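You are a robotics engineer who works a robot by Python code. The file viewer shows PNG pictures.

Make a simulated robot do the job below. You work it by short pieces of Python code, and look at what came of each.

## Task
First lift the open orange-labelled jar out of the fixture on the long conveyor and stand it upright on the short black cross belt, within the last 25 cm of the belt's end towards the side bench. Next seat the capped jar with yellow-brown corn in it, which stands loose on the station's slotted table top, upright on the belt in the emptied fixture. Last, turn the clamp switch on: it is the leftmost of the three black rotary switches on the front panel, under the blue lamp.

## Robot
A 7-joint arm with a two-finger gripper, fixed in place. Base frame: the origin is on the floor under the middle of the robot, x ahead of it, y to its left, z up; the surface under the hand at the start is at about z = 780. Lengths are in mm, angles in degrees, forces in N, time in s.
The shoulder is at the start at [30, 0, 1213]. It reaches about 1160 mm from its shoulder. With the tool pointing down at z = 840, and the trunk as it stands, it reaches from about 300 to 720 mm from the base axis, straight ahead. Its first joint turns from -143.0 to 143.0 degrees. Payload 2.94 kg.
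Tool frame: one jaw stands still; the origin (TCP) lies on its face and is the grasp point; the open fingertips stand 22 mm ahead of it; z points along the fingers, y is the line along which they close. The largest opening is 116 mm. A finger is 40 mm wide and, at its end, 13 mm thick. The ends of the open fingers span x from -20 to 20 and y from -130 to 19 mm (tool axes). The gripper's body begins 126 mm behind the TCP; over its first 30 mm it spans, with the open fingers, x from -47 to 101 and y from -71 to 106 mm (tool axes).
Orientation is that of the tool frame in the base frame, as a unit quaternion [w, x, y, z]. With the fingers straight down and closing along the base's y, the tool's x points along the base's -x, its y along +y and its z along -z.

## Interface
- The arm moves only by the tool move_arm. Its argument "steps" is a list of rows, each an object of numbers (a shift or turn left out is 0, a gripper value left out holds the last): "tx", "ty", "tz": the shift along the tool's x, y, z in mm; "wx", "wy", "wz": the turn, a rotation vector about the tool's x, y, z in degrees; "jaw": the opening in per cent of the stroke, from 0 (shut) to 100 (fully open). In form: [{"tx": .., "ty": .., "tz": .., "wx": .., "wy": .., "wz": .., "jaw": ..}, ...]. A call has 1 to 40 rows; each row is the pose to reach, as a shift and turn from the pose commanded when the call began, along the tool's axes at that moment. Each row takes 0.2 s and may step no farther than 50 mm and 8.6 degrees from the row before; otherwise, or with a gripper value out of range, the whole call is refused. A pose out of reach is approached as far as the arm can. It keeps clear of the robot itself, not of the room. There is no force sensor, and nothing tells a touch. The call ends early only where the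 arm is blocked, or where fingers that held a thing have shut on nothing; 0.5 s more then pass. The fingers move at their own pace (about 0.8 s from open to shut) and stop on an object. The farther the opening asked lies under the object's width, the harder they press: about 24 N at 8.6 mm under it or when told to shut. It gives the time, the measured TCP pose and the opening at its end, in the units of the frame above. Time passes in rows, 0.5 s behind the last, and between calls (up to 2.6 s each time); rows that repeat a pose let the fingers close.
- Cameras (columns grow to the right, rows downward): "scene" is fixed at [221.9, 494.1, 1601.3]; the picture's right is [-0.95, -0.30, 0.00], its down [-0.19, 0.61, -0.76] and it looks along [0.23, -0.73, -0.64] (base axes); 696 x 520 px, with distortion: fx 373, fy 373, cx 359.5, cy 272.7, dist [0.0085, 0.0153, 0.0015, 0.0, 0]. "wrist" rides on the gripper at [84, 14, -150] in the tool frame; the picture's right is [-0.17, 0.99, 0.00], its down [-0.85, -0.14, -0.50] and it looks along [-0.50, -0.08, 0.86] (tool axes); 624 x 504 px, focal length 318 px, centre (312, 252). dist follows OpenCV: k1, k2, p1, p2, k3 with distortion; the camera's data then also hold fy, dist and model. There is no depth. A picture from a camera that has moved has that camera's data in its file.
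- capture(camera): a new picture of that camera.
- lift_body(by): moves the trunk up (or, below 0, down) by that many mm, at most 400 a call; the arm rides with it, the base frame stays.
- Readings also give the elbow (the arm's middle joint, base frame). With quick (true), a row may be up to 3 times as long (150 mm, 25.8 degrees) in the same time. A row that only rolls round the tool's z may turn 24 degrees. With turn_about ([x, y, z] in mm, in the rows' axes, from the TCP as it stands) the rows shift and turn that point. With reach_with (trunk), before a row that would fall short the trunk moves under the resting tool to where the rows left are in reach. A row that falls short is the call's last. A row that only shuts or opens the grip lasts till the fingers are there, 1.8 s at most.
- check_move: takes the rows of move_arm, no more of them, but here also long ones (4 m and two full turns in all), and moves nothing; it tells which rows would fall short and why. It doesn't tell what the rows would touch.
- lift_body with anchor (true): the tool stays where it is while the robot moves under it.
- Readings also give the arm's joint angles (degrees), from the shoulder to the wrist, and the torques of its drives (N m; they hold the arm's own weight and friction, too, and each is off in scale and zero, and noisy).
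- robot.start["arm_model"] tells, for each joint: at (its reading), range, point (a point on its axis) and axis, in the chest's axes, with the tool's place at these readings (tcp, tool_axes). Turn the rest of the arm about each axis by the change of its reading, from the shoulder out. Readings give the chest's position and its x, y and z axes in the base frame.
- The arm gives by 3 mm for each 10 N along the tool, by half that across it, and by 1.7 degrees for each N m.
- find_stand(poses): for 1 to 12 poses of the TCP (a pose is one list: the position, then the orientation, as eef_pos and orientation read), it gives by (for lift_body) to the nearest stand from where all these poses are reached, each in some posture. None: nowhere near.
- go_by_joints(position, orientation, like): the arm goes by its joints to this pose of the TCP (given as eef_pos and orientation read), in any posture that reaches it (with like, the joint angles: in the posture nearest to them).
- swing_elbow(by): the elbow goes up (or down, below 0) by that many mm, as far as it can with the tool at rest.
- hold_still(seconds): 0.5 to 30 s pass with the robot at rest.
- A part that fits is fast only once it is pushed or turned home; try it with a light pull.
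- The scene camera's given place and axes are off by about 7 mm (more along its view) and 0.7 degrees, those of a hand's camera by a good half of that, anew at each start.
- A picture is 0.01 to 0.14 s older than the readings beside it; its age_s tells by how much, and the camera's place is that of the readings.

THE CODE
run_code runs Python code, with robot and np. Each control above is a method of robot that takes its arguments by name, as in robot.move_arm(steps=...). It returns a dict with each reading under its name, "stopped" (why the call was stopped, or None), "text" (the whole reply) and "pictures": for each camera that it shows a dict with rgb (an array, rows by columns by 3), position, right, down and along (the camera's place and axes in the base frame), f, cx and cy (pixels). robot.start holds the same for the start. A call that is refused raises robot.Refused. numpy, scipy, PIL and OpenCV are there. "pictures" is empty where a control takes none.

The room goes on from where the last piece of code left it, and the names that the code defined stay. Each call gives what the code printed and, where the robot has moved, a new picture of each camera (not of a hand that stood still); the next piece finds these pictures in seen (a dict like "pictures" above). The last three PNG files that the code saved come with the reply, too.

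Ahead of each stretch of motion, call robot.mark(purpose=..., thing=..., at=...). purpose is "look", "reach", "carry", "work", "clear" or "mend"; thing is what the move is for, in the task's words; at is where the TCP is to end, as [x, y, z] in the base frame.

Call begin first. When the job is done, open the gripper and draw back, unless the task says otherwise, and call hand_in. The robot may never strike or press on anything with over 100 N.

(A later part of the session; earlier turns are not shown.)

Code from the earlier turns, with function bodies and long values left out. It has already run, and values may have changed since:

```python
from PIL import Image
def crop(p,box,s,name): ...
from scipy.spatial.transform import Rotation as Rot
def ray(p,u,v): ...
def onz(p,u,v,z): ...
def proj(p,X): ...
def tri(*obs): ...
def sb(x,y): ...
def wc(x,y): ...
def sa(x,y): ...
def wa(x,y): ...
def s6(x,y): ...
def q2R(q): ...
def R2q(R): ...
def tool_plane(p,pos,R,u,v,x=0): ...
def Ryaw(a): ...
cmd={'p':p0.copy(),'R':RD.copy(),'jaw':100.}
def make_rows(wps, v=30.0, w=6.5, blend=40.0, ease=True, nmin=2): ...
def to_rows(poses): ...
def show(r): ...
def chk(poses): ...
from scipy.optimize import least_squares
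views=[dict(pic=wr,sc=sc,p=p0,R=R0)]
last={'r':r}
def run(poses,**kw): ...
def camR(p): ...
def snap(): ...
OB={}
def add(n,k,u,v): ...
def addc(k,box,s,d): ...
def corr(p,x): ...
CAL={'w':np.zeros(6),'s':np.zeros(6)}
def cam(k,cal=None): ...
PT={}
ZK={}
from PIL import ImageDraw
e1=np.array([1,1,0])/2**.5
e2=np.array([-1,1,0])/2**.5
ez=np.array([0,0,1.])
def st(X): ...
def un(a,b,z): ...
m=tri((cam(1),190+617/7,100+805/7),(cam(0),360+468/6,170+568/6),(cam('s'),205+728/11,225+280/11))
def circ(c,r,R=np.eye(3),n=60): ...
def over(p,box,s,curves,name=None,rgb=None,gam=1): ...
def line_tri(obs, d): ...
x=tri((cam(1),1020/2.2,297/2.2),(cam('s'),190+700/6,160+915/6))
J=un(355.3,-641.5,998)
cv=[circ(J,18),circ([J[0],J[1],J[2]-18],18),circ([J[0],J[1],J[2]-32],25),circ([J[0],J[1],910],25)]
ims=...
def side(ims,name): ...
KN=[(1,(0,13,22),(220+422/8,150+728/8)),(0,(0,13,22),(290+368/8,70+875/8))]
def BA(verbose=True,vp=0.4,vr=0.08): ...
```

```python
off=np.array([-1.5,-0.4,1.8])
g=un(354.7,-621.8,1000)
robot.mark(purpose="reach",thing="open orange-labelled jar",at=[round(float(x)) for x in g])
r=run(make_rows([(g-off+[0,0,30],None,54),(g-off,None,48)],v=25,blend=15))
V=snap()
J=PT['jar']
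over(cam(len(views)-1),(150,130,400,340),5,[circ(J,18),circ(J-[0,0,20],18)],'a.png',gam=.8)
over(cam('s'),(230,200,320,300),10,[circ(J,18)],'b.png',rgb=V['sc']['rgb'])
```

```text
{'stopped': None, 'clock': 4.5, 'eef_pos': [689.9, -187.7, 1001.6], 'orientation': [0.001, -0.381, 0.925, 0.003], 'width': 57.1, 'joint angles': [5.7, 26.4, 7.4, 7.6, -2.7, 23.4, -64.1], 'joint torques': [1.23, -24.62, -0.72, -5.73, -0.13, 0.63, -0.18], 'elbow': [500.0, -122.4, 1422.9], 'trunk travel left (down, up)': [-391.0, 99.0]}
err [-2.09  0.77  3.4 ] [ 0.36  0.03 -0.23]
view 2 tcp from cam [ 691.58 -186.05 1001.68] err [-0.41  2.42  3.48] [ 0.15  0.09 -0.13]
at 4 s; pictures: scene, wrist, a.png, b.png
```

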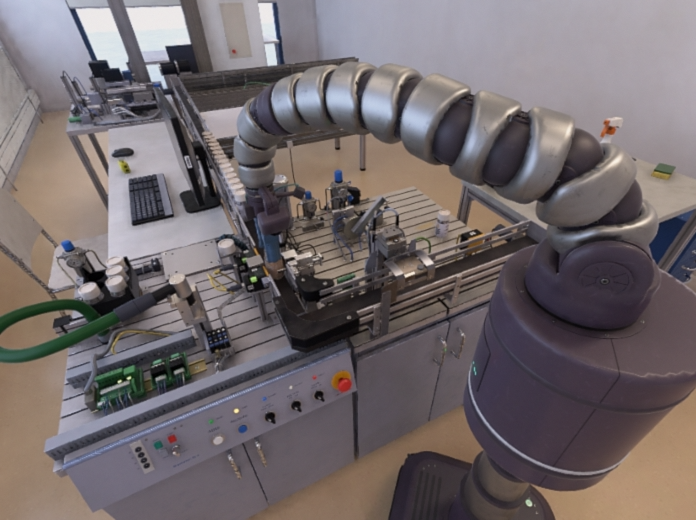

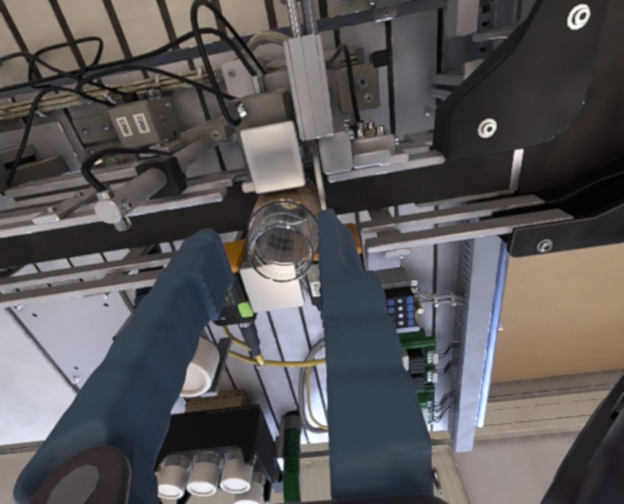

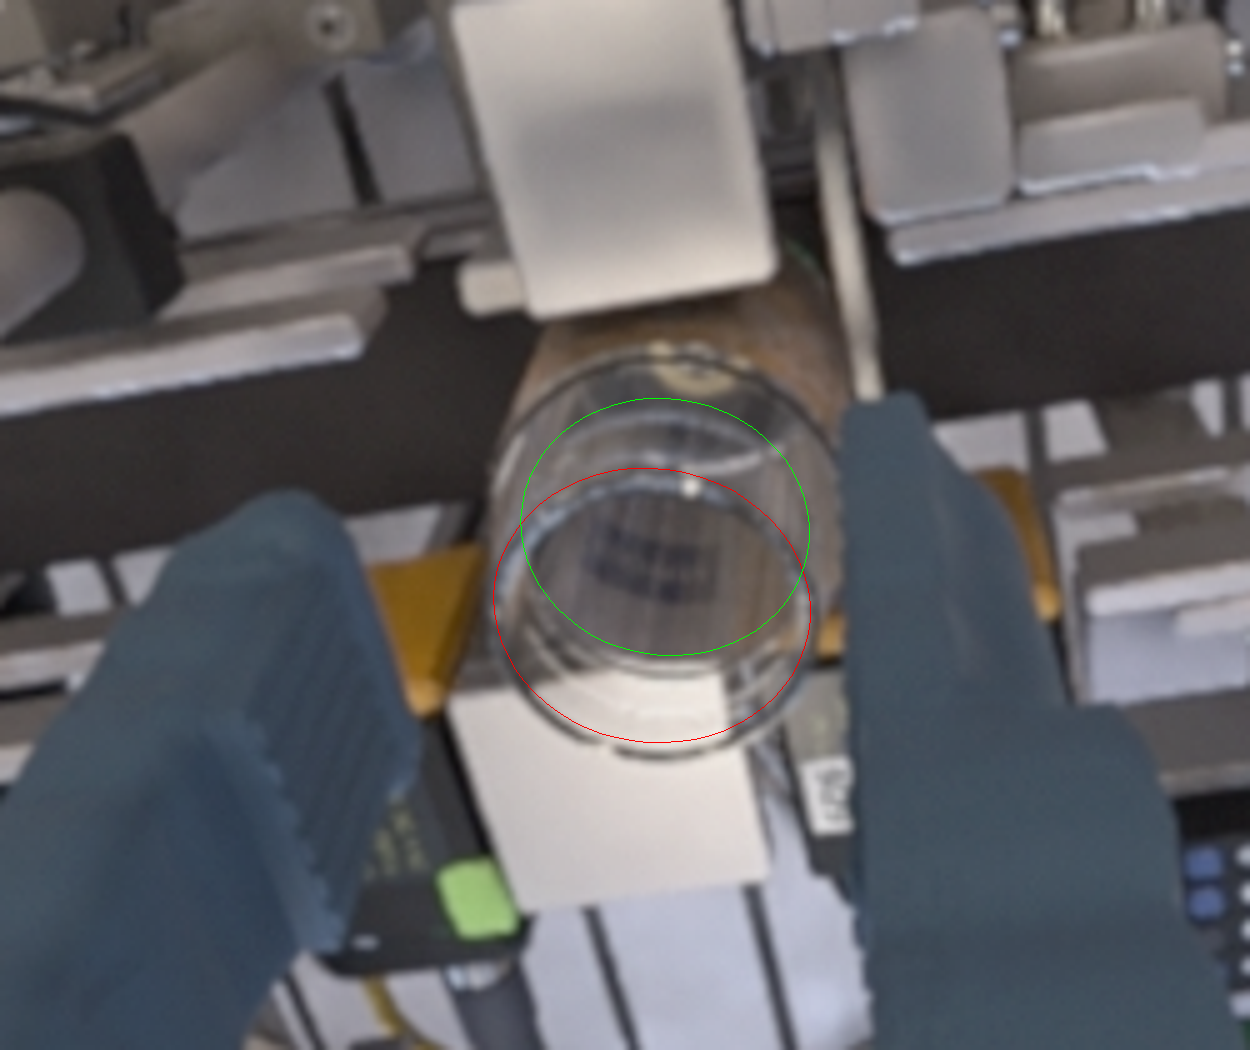

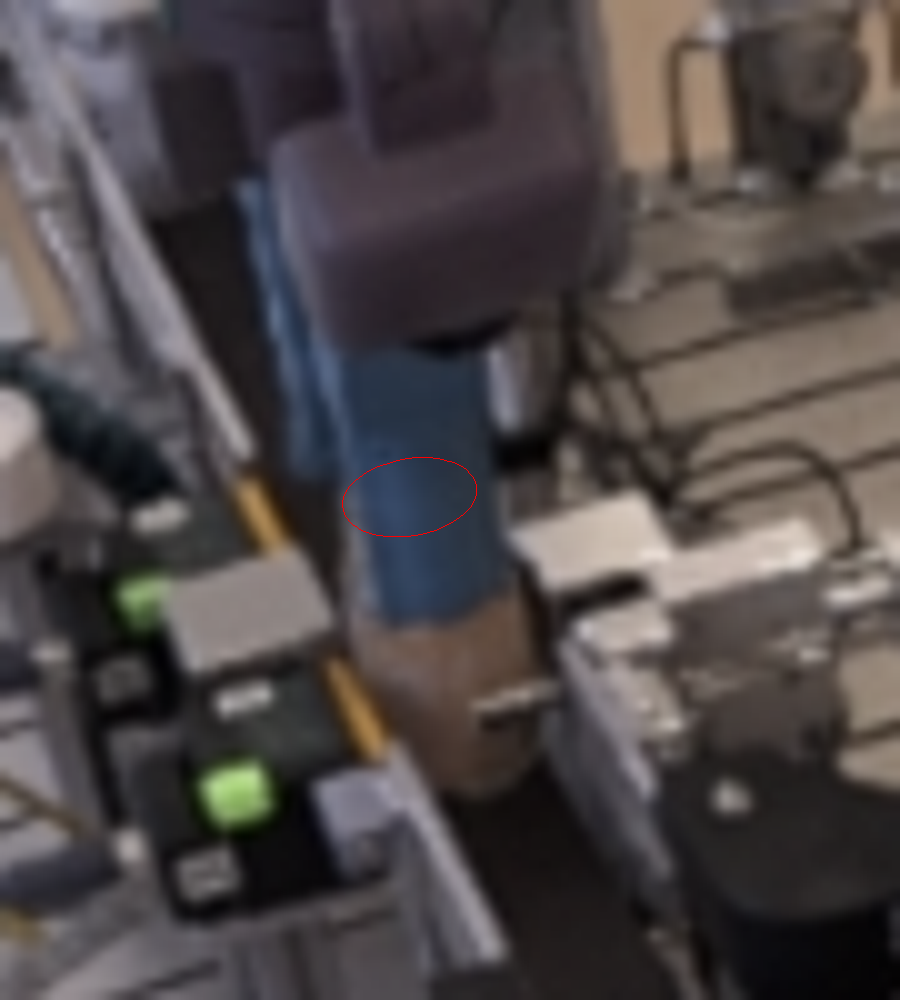

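```python
addc(2,(150,130),5,dict(wp1=(532,322),wp4=(779,272),gp2=(445,697),gp1=(522,910),gp4=(772,878),led2=(477,898),jar=(655,615)))
def patches(k,names,name,h=12,s=12,gam=.8):
    ims=[]
    for n in names:
        u,v=proj(cam(k),PT[n]);b=(int(u)-h,int(v)-h,int(u)+h,int(v)+h)
        im=over(cam(k),b,s,[PT[n][None]],gam=gam);ImageDraw.Draw(im).text((2,2),n+str(b[:2]),fill='yellow');ims.append(im);print(n,b[:2],len(ims)-1,(u,v),OB[n].get(k))
    side(ims,name)
patches(2,['screw1','screw2','screw3','wp2','wp3'],'a.png')
for n in('wp1','wp4','gp2','gp1','gp4','led2','jar'):print(n,proj(cam(2),PT[n])-OB[n][2])
```

```text
screw1 (475, 112) 0 (np.float64(487.75201411089506), np.float64(124.90974004793205)) None
screw2 (533, 231) 1 (np.float64(545.354498825173), np.float64(243.3479809526481)) None
screw3 (568, 0) 2 (np.float64(580.1421866288204), np.float64(12.162665059806756)) None
wp2 (228, 116) 3 (np.float64(240.2736199041442), np.float64(128.80953511334866)) None
wp3 (280, 105) 4 (np.float64(292.39053315597346), np.float64(117.82366710521532)) None
wp1 [-0.17 -3.03]
wp4 [-0.35 -1.41]
gp2 [-0.09 -1.74]
gp1 [ 0.09 -0.88]
gp4 [-0.24 -2.05]
led2 [-0.02 -0.94]
jar [-0.48 -0.54]
at 4 s; pictures: a.png
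```

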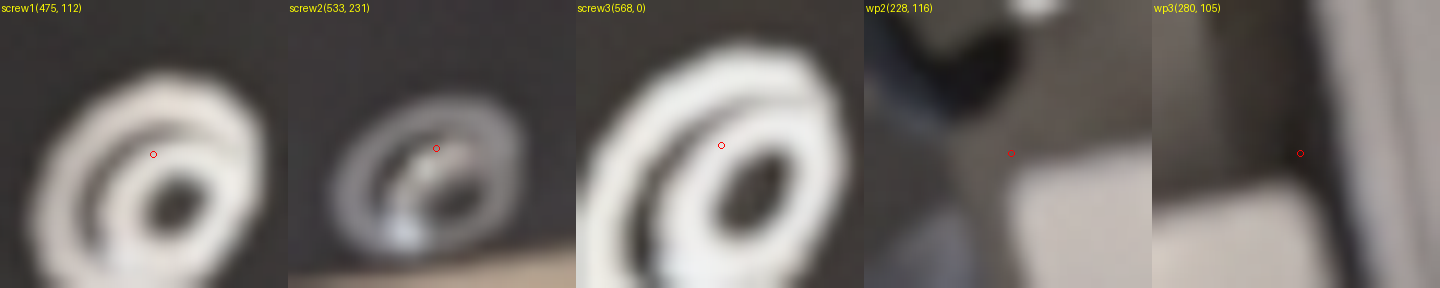

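```python
g=cmd['p']-4.5*e2
robot.mark(purpose="reach",thing="open orange-labelled jar",at=[round(float(x)) for x in g])
r=run([(g,cmd['R'],40),(g,cmd['R'],21)])
V=snap()
over(cam(len(views)-1),(150,130,400,340),5,[circ(J,18),circ(J-[0,0,20],18)],'a.png',gam=.8)
```

```text
{'stopped': None, 'clock': 5.1, 'eef_pos': [691.5, -188.5, 1001.8], 'orientation': [-0.002, -0.382, 0.924, 0.006], 'width': 37.6, 'joint angles': [5.8, 26.9, 7.3, 6.8, -2.1, 24.2, -64.4], 'joint torques': [2.26, -19.74, 0.1, -2.25, -0.47, -2.32, -0.17], 'elbow': [500.9, -125.4, 1416.5], 'trunk travel left (down, up)': [-391.0, 99.0]}
err [-3.67  3.15  3.6 ] [ 0.55  0.47 -0.08]
view 3 tcp from cam [ 691.23 -186.26 1000.05] err [-3.94  5.39  1.85] [ 0.56  0.58 -0.2 ]
at 5 s; pictures: scene, wrist, a.png
```

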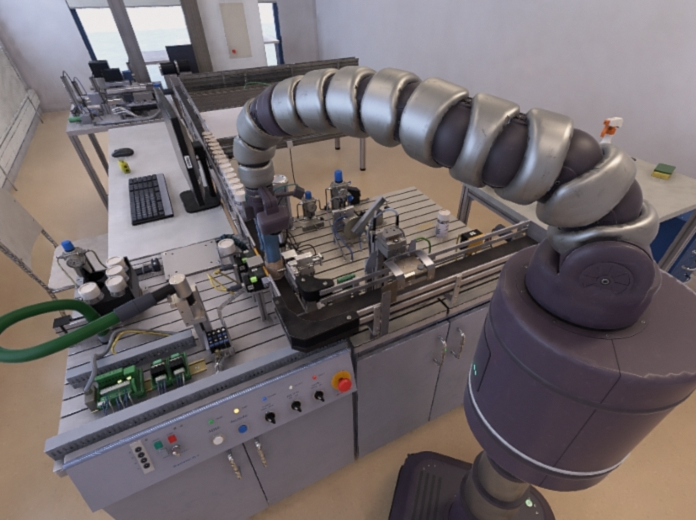

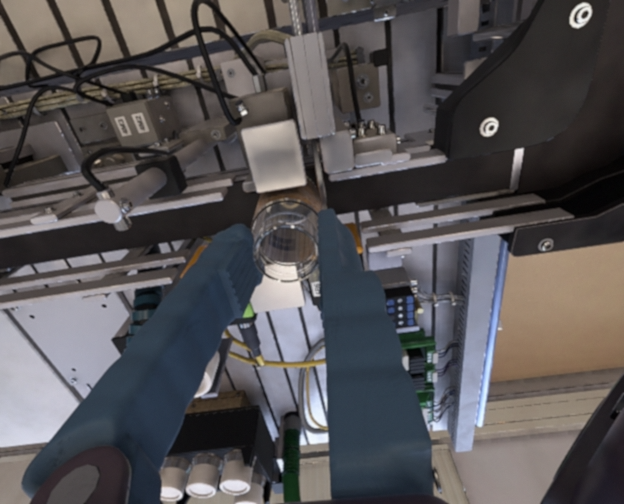

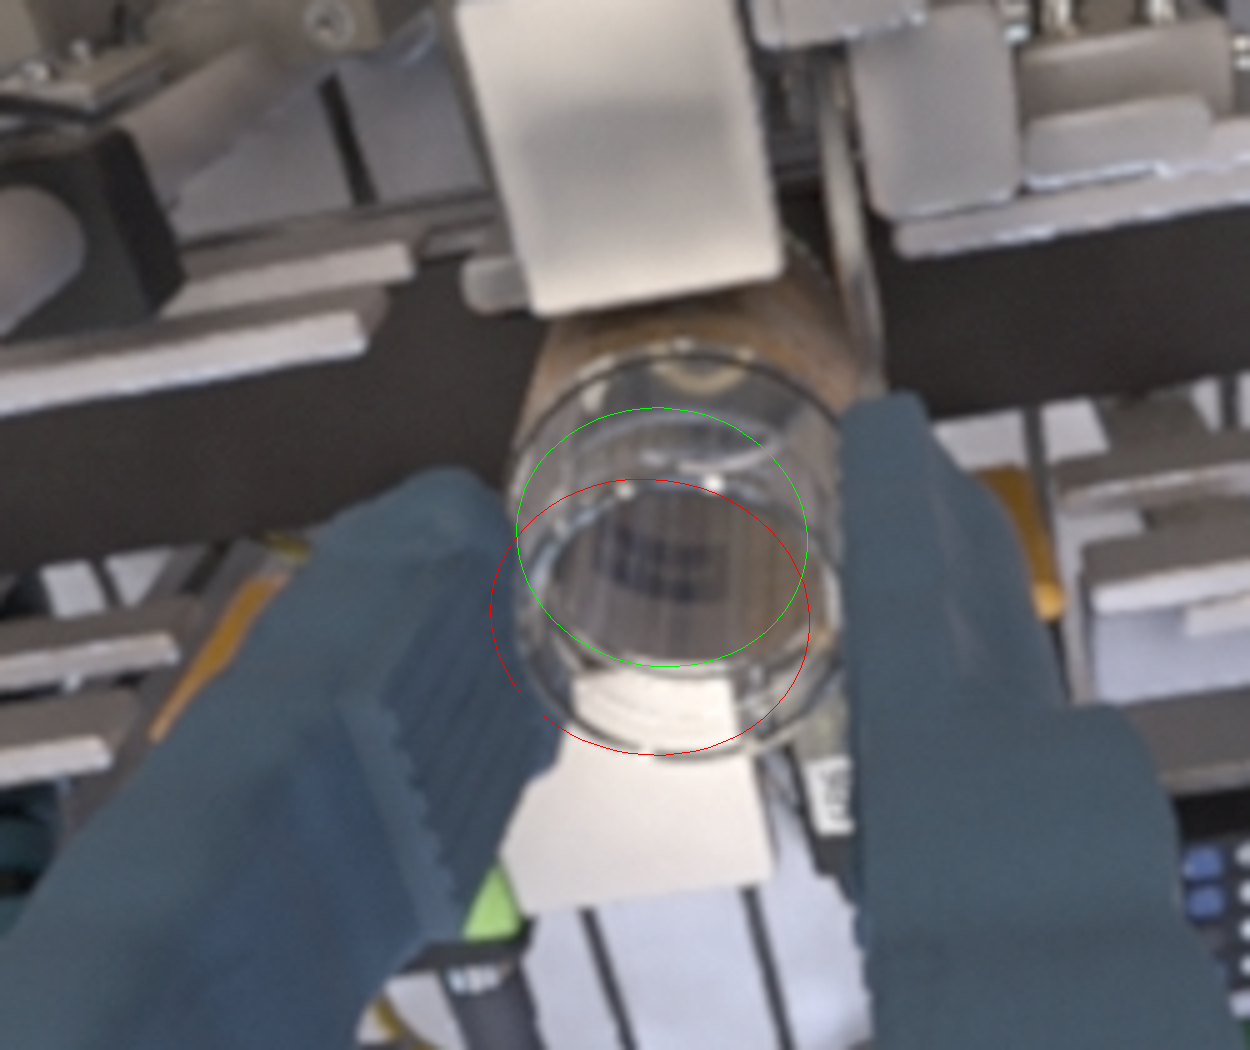

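```python
print(last['r']['text'])
V=snap()
r=robot.hold_still(seconds=0.5);show(r);last['r']=r
V=snap()
over(cam(len(views)-1),(150,130,400,340),5,[circ(J,18),circ(J-[0,0,20],18)],'a.png',gam=.8)
```

```text
clock: 5.1
eef_pos: [691.5, -188.5, 1001.8]
orientation: [-0.002, -0.382, 0.924, 0.006]
width: 37.6
joint angles: [5.8, 26.9, 7.3, 6.8, -2.1, 24.2, -64.4]
joint torques: [2.26, -19.74, 0.1, -2.25, -0.47, -2.32, -0.17]
elbow: [500.9, -125.4, 1416.5]
joints allow a turn about the tool's z of: [240.0, -120.0]
trunk travel left (down, up): [-391.0, 99.0]
chest position: [2.5, -0.5, 1297.2]
chest axes: [[1.0, 0.0001, -0.002], [-0.0001, 1.0, 0.0004], [0.002, -0.0004, 1.0]]
view 4 tcp from cam [ 691.23 -186.26 1000.05] err [-3.94  5.39  1.85] [ 0.56  0.58 -0.2 ]
{'stopped': None, 'clock': 5.6, 'eef_pos': [691.7, -188.6, 1001.8], 'orientation': [-0.003, -0.382, 0.924, 0.007], 'width': 37.6, 'joint angles': [5.8, 26.9, 7.3, 6.8, -2.0, 24.2, -64.5], 'joint torques': [1.99, -19.02, 0.43, -2.8, -0.58, -2.16, -0.16], 'elbow': [503.4, -123.2, 1413.1], 'trunk travel left (down, up)': [-391.0, 99.0]}
view 5 tcp from cam [ 691.37 -186.35  999.98] err [-3.8   5.3   1.78] [ 0.61  0.58 -0.22]
at 6 s; pictures: scene, wrist, a.png
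```

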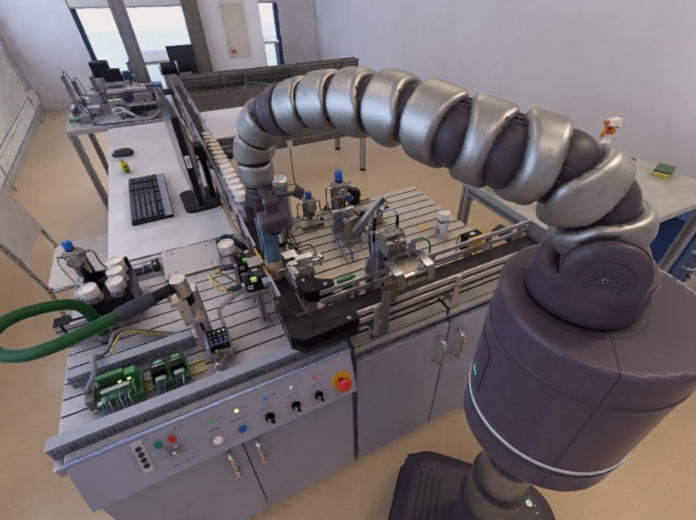

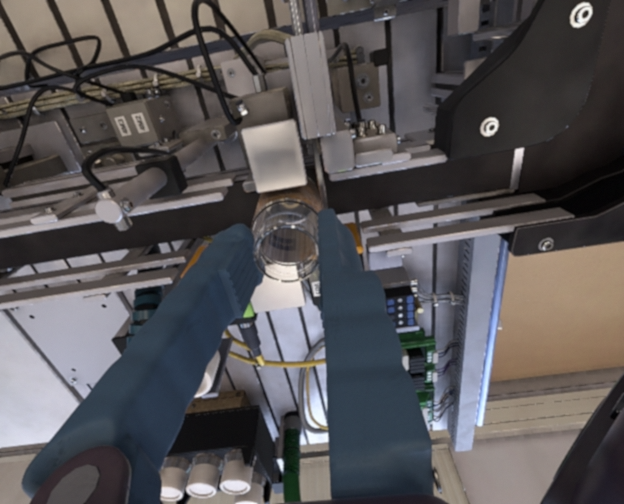

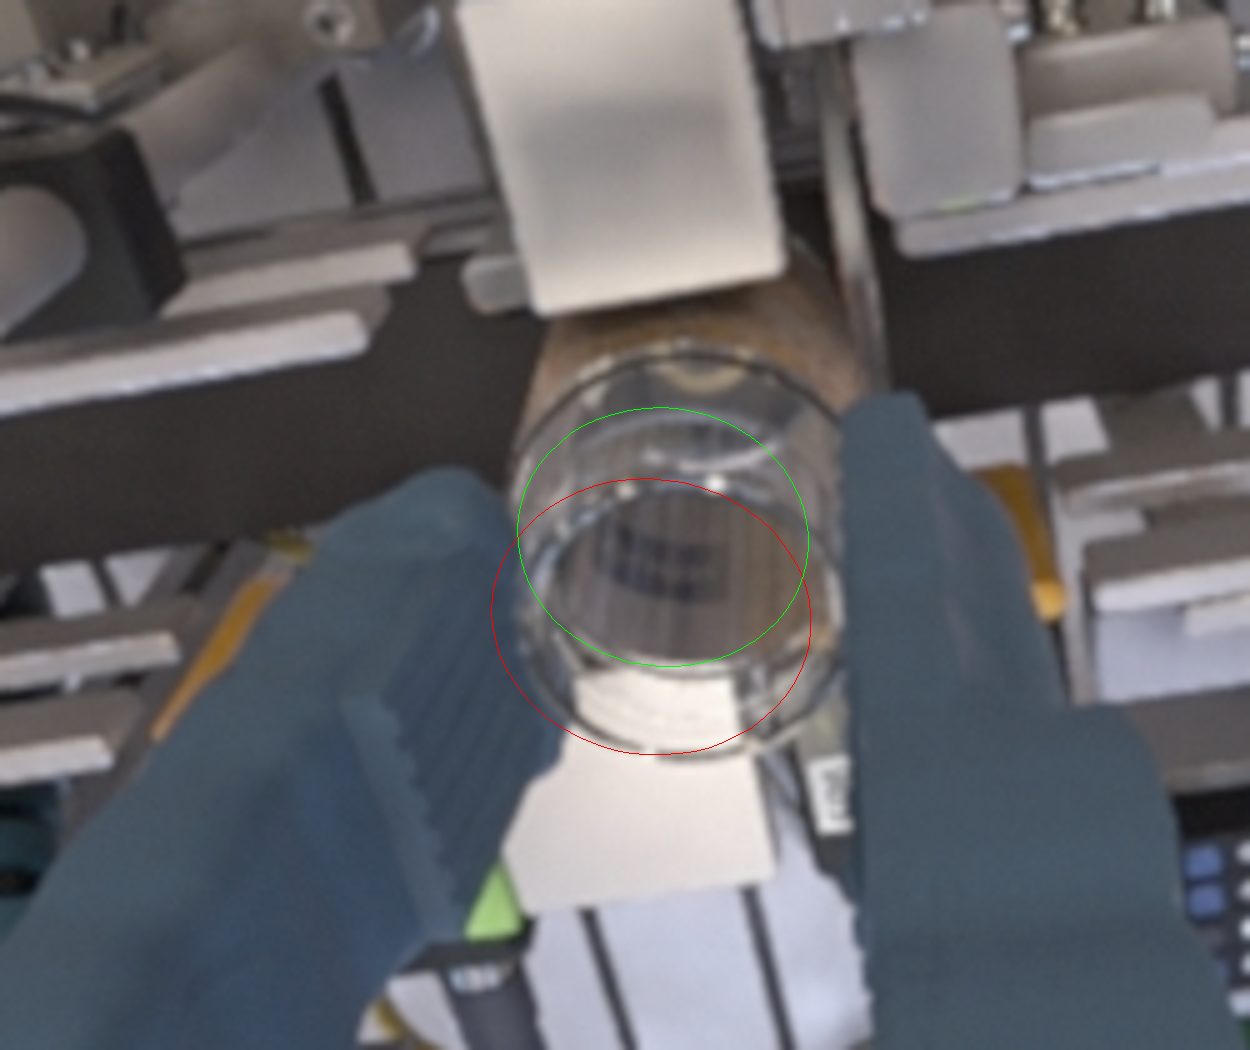

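```python
g=cmd['p']+2.5*e2
robot.mark(purpose="carry",thing="open orange-labelled jar",at=[round(float(x)) for x in g+[0,0,115]])
r=run([(g+[0,0,dz],cmd['R'],21) for dz in(6,18,38,64,90,108,115)])
V=snap();k=len(views)-1
pe=np.array(r['eef_pos']);Re=q2R(r['orientation'])
def jarcurves(p,R,t=(0,-18.5,4),Rj=np.eye(3),prof=((0,18),(18,18),(40,25),(92,24))):
    top=p+R@np.array(t);RR=R@Rj
    return [circ(top+RR[:,2]*d,rad,RR) for d,rad in prof]
over(cam(k),(150,130,400,340),5,jarcurves(V['p'],V['R']),'a.png',gam=.8)
over(cam('s'),(230,170,320,280),10,jarcurves(pe,Re),'b.png',rgb=V['sc']['rgb'])
def onb(p,u,v,b):
    o,d=ray(p,u,v);return o+d*(b-o@e2)/(d@e2)
for b in(-480,-520,-560,-600):print(b,st(onb(cam('s'),320+550/8,190+150/8,b)),st(onb(cam('s'),320+570/8,190+330/8,b)))
x=tri((cam('s'),320+435/8,190+225/8),(cam(0),710/2.2,115/2.2));print(x,st(x[0]))
```

```text
{'stopped': None, 'clock': 7.5, 'eef_pos': [690.9, -188.0, 1115.4], 'orientation': [-0.001, -0.381, 0.925, 0.003], 'width': 36.7, 'joint angles': [7.0, 23.4, 6.2, 6.6, -4.0, 27.7, -63.1], 'joint torques': [0.72, -27.97, -1.17, -4.75, -0.18, -0.02, -0.11], 'elbow': [484.1, -123.8, 1497.1], 'trunk travel left (down, up)': [-391.0, 99.0]}
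err [-2.5   1.88  2.2 ] [ 0.27  0.24 -0.23]
view 6 tcp from cam [ 692.31 -187.75 1115.4 ] err [-1.1   2.13  2.2 ] [ 0.31  0.12 -0.25]
-480 [  86.32 -480.   1133.07] [  75.94 -480.   1064.28]
-520 [  61.44 -520.   1105.38] [  50.45 -520.   1032.51]
-560 [  36.57 -560.   1077.69] [  24.96 -560.   1000.74]
-600 [  11.7  -600.   1049.99] [  -0.52 -600.    968.97]
(array([ 452.5, -319.2, 1072.8]), [4.6, 4.6]) [  94.26 -545.67 1072.8 ]
at 7 s; pictures: scene, wrist, a.png, b.png
```

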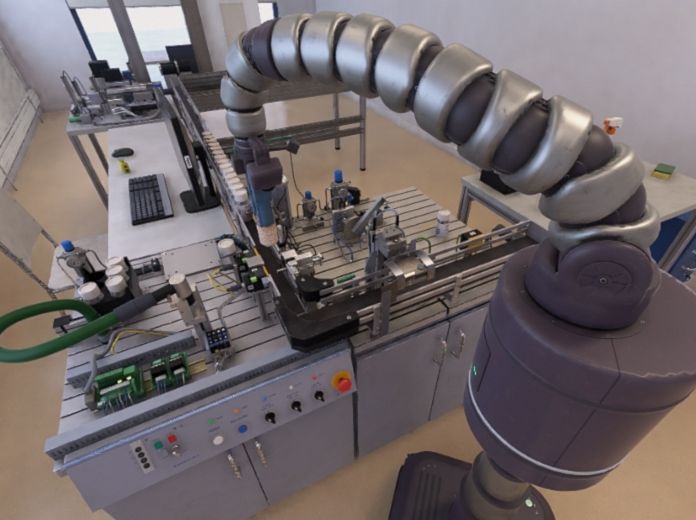

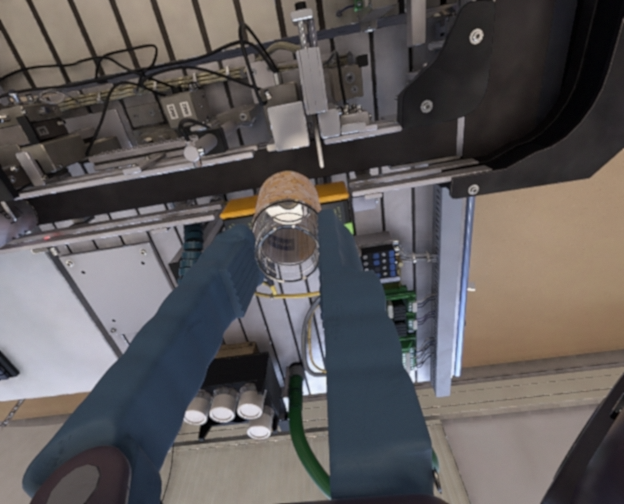

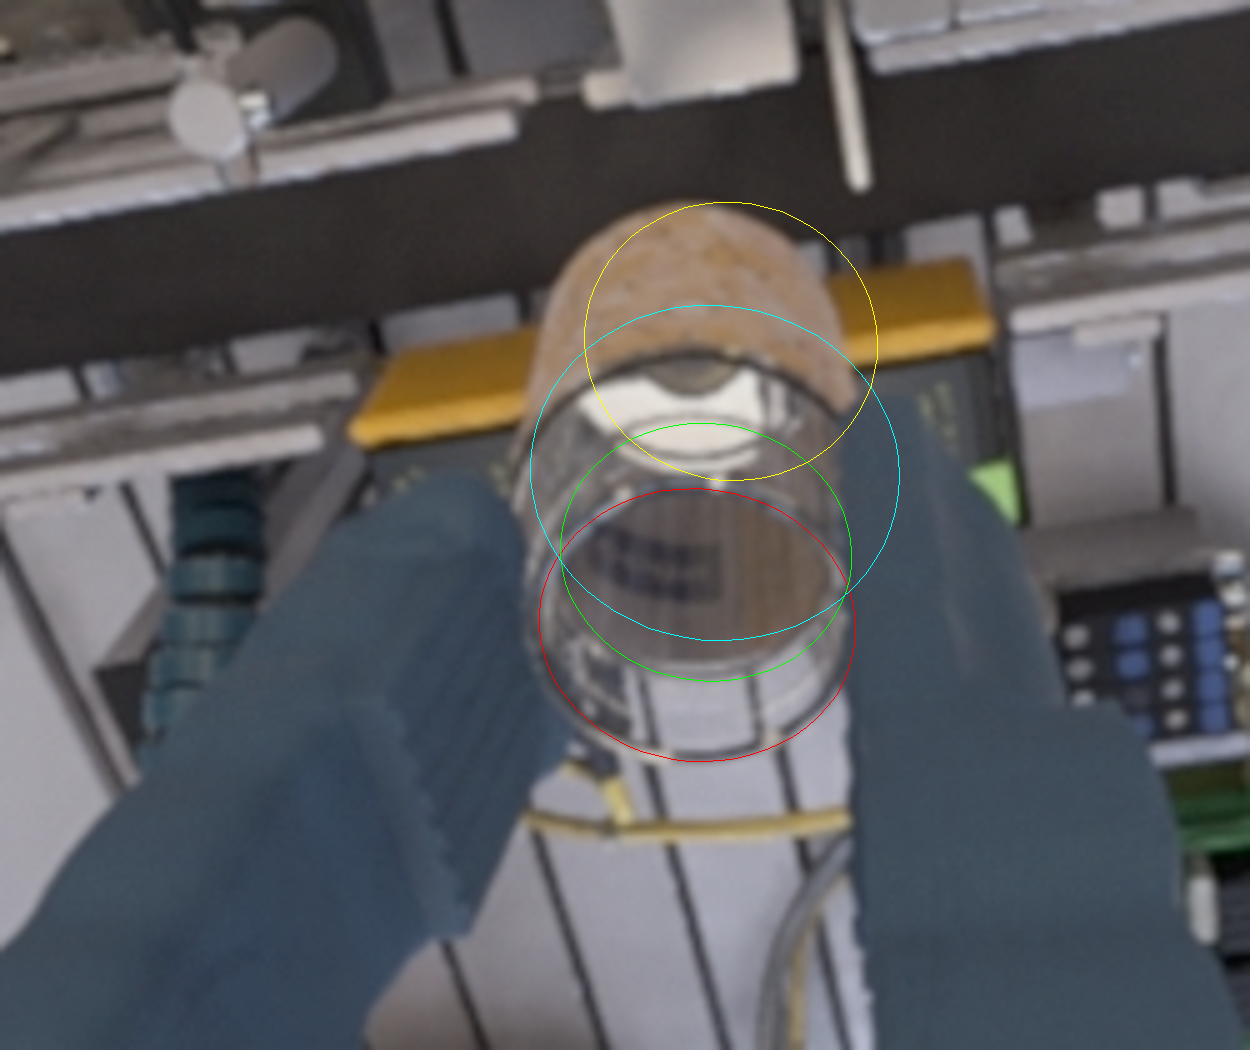

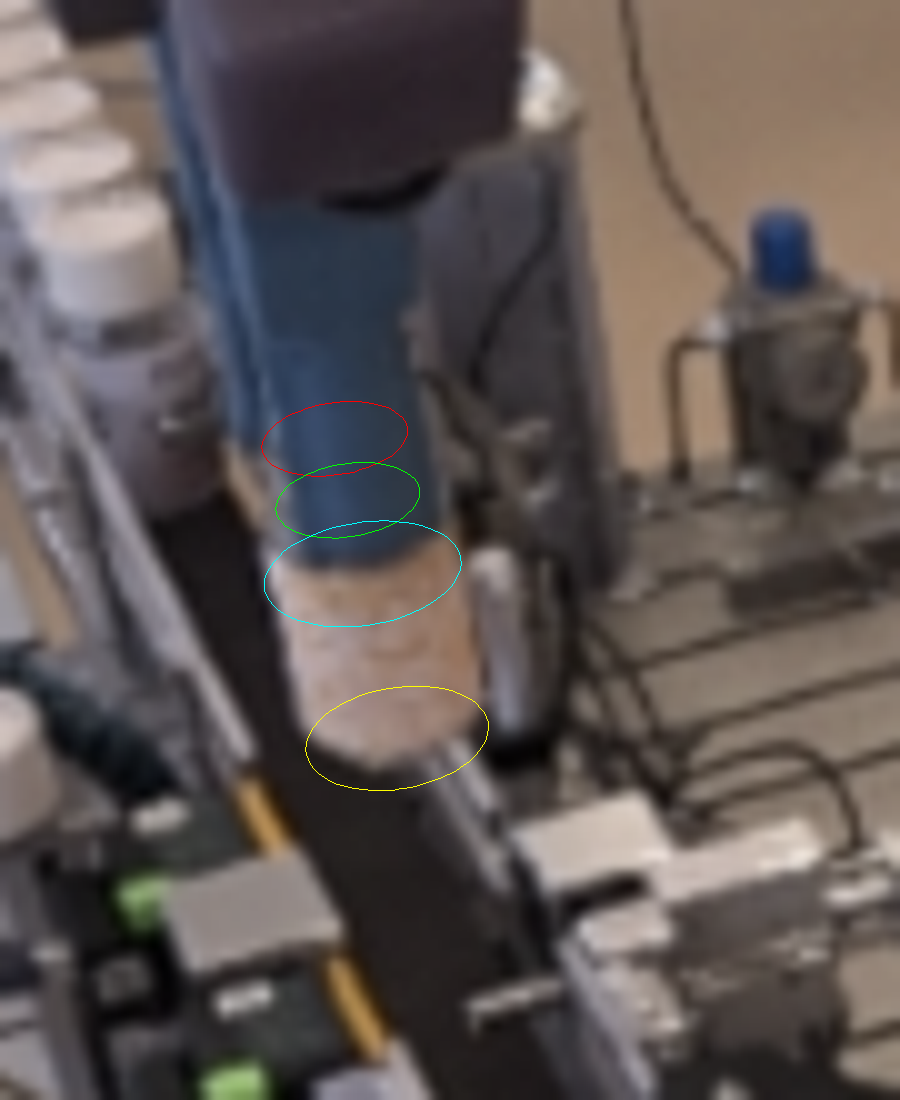

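```python
cs=cam('s')
def A8(x,y): return (cs,400+x/8,170+y/8)
def B8(x,y): return (cs,320+x/8,190+y/8)
print('belt far edge',[st(onz(*A8(x,y),905)) for x,y in((1010,530),(740,625),(300,795))],'end',st(onz(*A8(1110,588),905)))
for z in(955,960,965):print(z,'far rail',[st(onz(*A8(x,y),z)) for x,y in((1035,400),(240,680))],st(onz(*B8(50,785),z)),'near rail',[st(onz(*A8(x,y),z)) for x,y in((900,660),(130,955))],st(onz(*B8(300,972),z)))
c1=cam(1)
print('view1 inner corner',[st(onz(c1,x/2.2,y/2.2,965)) for x,y in((1108,20),(1095,180))])
c6=cam(6)
print('view6',[st(onz(c6,x,y,965)) for x,y in((496,5),(492,60),(622,40))],[st(onz(c6,x,y,905)) for x,y in((585,5),(575,50))])
Rj=Rot.from_euler('x',3.4,degrees=True).as_matrix()
prof=((0,18),(18,18),(30,22.5),(45,24.5),(88,24))
over(c6,(230,150,350,300),8,jarcurves(V['p'],V['R'],t=(0,-19,4),Rj=Rj,prof=prof),'a.png',gam=.8)
over(cs,(280,170,580,360),4.5,[np.array([un(a,b,z) for a in np.linspace(-440,250,8)]) for b,z in((-460,960),(-370,960),(-415,905))],'b.png',rgb=V['sc']['rgb'],gam=.8)
```

```text
belt far edge [array([-419.32, -449.66,  905.  ]), array([-279.79, -451.5 ,  905.  ]), array([ -68.27, -447.3 ,  905.  ])] end [-423.24 -402.26  905.  ]
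955 far rail [array([-429.49, -464.6 ,  955.  ]), array([ -46.37, -462.86,  955.  ])] [ 267.94 -473.55  955.  ] near rail [array([-258.2 , -362.68,  955.  ]), array([  67.84, -361.71,  955.  ])] [ 234.67 -362.56  955.  ]
960 far rail [array([-422.24, -459.49,  960.  ]), array([ -42.09, -457.76,  960.  ])] [ 269.79 -468.37  960.  ] near rail [array([-252.28, -358.36,  960.  ]), array([  71.23, -357.4 ,  960.  ])] [ 236.77 -358.24  960.  ]
965 far rail [array([-414.99, -454.38,  965.  ]), array([ -37.81, -452.66,  965.  ])] [ 271.63 -463.19  965.  ] near rail [array([-246.36, -354.03,  965.  ]), array([  74.63, -353.08,  965.  ])] [ 238.88 -353.92  965.  ]
view1 inner corner [array([ 249.11, -467.41,  965.  ]), array([ 292.66, -466.44,  965.  ])]
view6 [array([ 250.48, -465.75,  965.  ]), array([ 287.  , -465.06,  965.  ]), array([ 290.99, -364.03,  965.  ])] [array([ 261.14, -356.21,  905.  ]), array([ 296.24, -357.2 ,  905.  ])]
at 7 s; pictures: a.png, b.png
```

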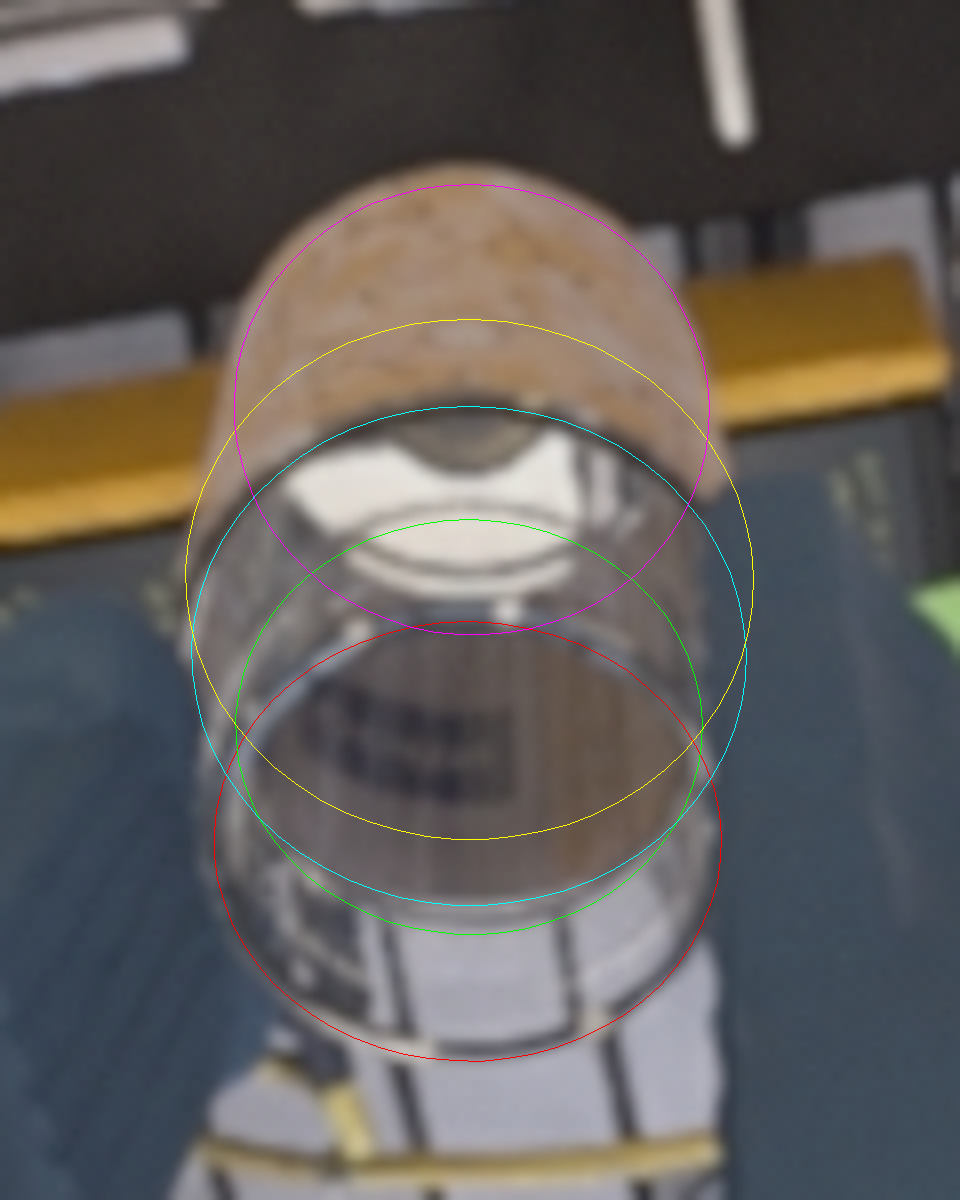

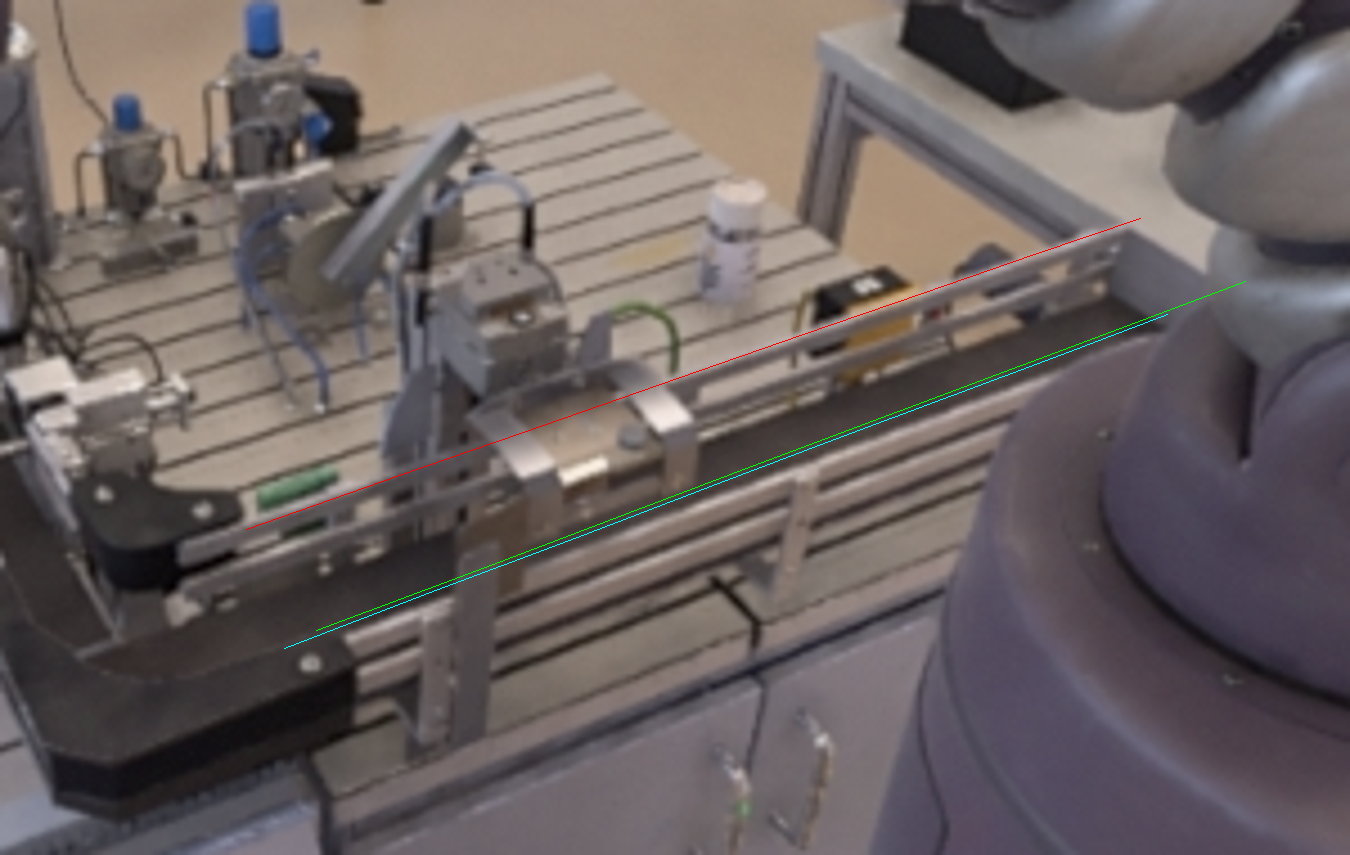

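```python
Rj=Rot.from_euler('x',3.5,degrees=True).as_matrix()
Rp=Ryaw(-45)@Rj.T
bot_t=np.array([0,-19,4])+Rj@np.array([0,0,92.5])
gp=un(-300,-411,905.5)-Rp@bot_t;print(gp,st(gp))
h=gp+[0,0,72]
ps=make_rows([(un(270,-575,1210),Ryaw(28),None),(un(50,-480,1230),Ryaw(-2),None),(un(-190,-425,1200),Ryaw(-32)@Rj.T,None),(h,Rp,None)],v=36,w=6,blend=70)
for P,R,j in ps: print(st(P))
chk(ps)
```

```text
[  91.73 -489.52 1003.15] [-281.28 -411.   1003.15]
[ 346.33 -618.98 1124.12]
[ 329.07 -609.04 1143.54]
[ 307.32 -596.58 1167.46]
[ 283.63 -583.88 1187.31]
[ 257.5  -570.87 1202.1 ]
[ 228.96 -557.55 1211.82]
[ 198.02 -543.92 1216.54]
[ 166.2  -530.18 1219.44]
[ 134.39 -516.44 1222.33]
[ 102.52 -502.85 1225.05]
[  70.29 -490.48 1226.32]
[  37.62 -479.54 1225.92]
[   4.52 -470.02 1223.84]
[ -29.   -461.9  1220.13]
[ -62.65 -454.18 1215.92]
[ -96.3  -446.47 1211.71]
[-129.79 -438.82 1207.22]
[-160.85 -432.   1198.36]
[-188.78 -426.27 1183.88]
[-213.6  -421.62 1163.78]
[-235.29 -418.05 1138.06]
[-255.73 -414.92 1110.1 ]
[-272.08 -412.41 1087.73]
[-281.28 -411.   1075.15]
24 every row is in reach
at 7 s; pictures: scene, wrist
```

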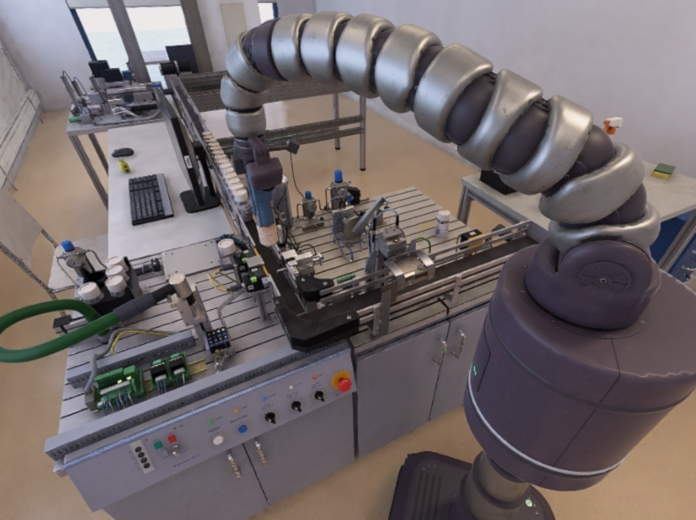

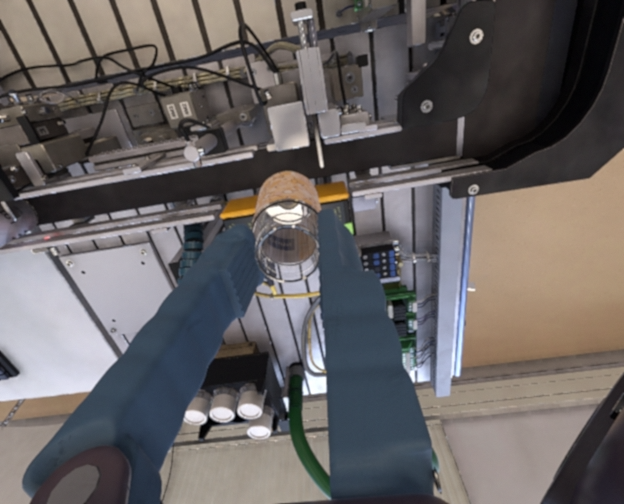

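```python
robot.mark(purpose="carry",thing="open orange-labelled jar",at=[round(float(x)) for x in h])
r=run(ps)
V=snap();k=len(views)-1
pe=np.array(r['eef_pos']);Re=q2R(r['orientation'])
lines=[np.array([un(a,b,z) for a in np.linspace(-421,-100,8)]) for b,z in((-460,958),(-362,958),(-411,905))]
over(cam(k),(0,0,624,504),2.2,lines+[circ(un(-300,-411,905),25)],'a.png',gam=.8)
over(cam('s'),(400,140,560,290),8,jarcurves(pe,Re,t=(0,-19,4),Rj=Rj,prof=prof),'b.png',rgb=V['sc']['rgb'])
over(cam(k),(230,150,350,400),6,jarcurves(V['p'],V['R'],t=(0,-19,4),Rj=Rj,prof=prof),'c.png',gam=.8)
```

```text
{'stopped': None, 'clock': 13.3, 'eef_pos': [90.8, -486.1, 1078.1], 'orientation': [0.009, 0.382, 0.924, 0.029], 'width': 36.7, 'joint angles': [71.1, 13.2, 17.2, 24.2, -33.8, 15.4, -23.7], 'joint torques': [1.27, -19.44, -3.27, -2.02, 0.03, -0.01, -0.16], 'elbow': [18.2, -368.6, 1557.5], 'trunk travel left (down, up)': [-391.0, 99.0]}
err [-0.93  3.42  2.95] [0.2  0.25 0.09]
view 7 tcp from cam [  90.67 -486.77 1077.52] err [-1.05  2.74  2.37] [0.06 0.28 0.13]
at 13 s; pictures: scene, wrist, a.png, b.png, c.png
```

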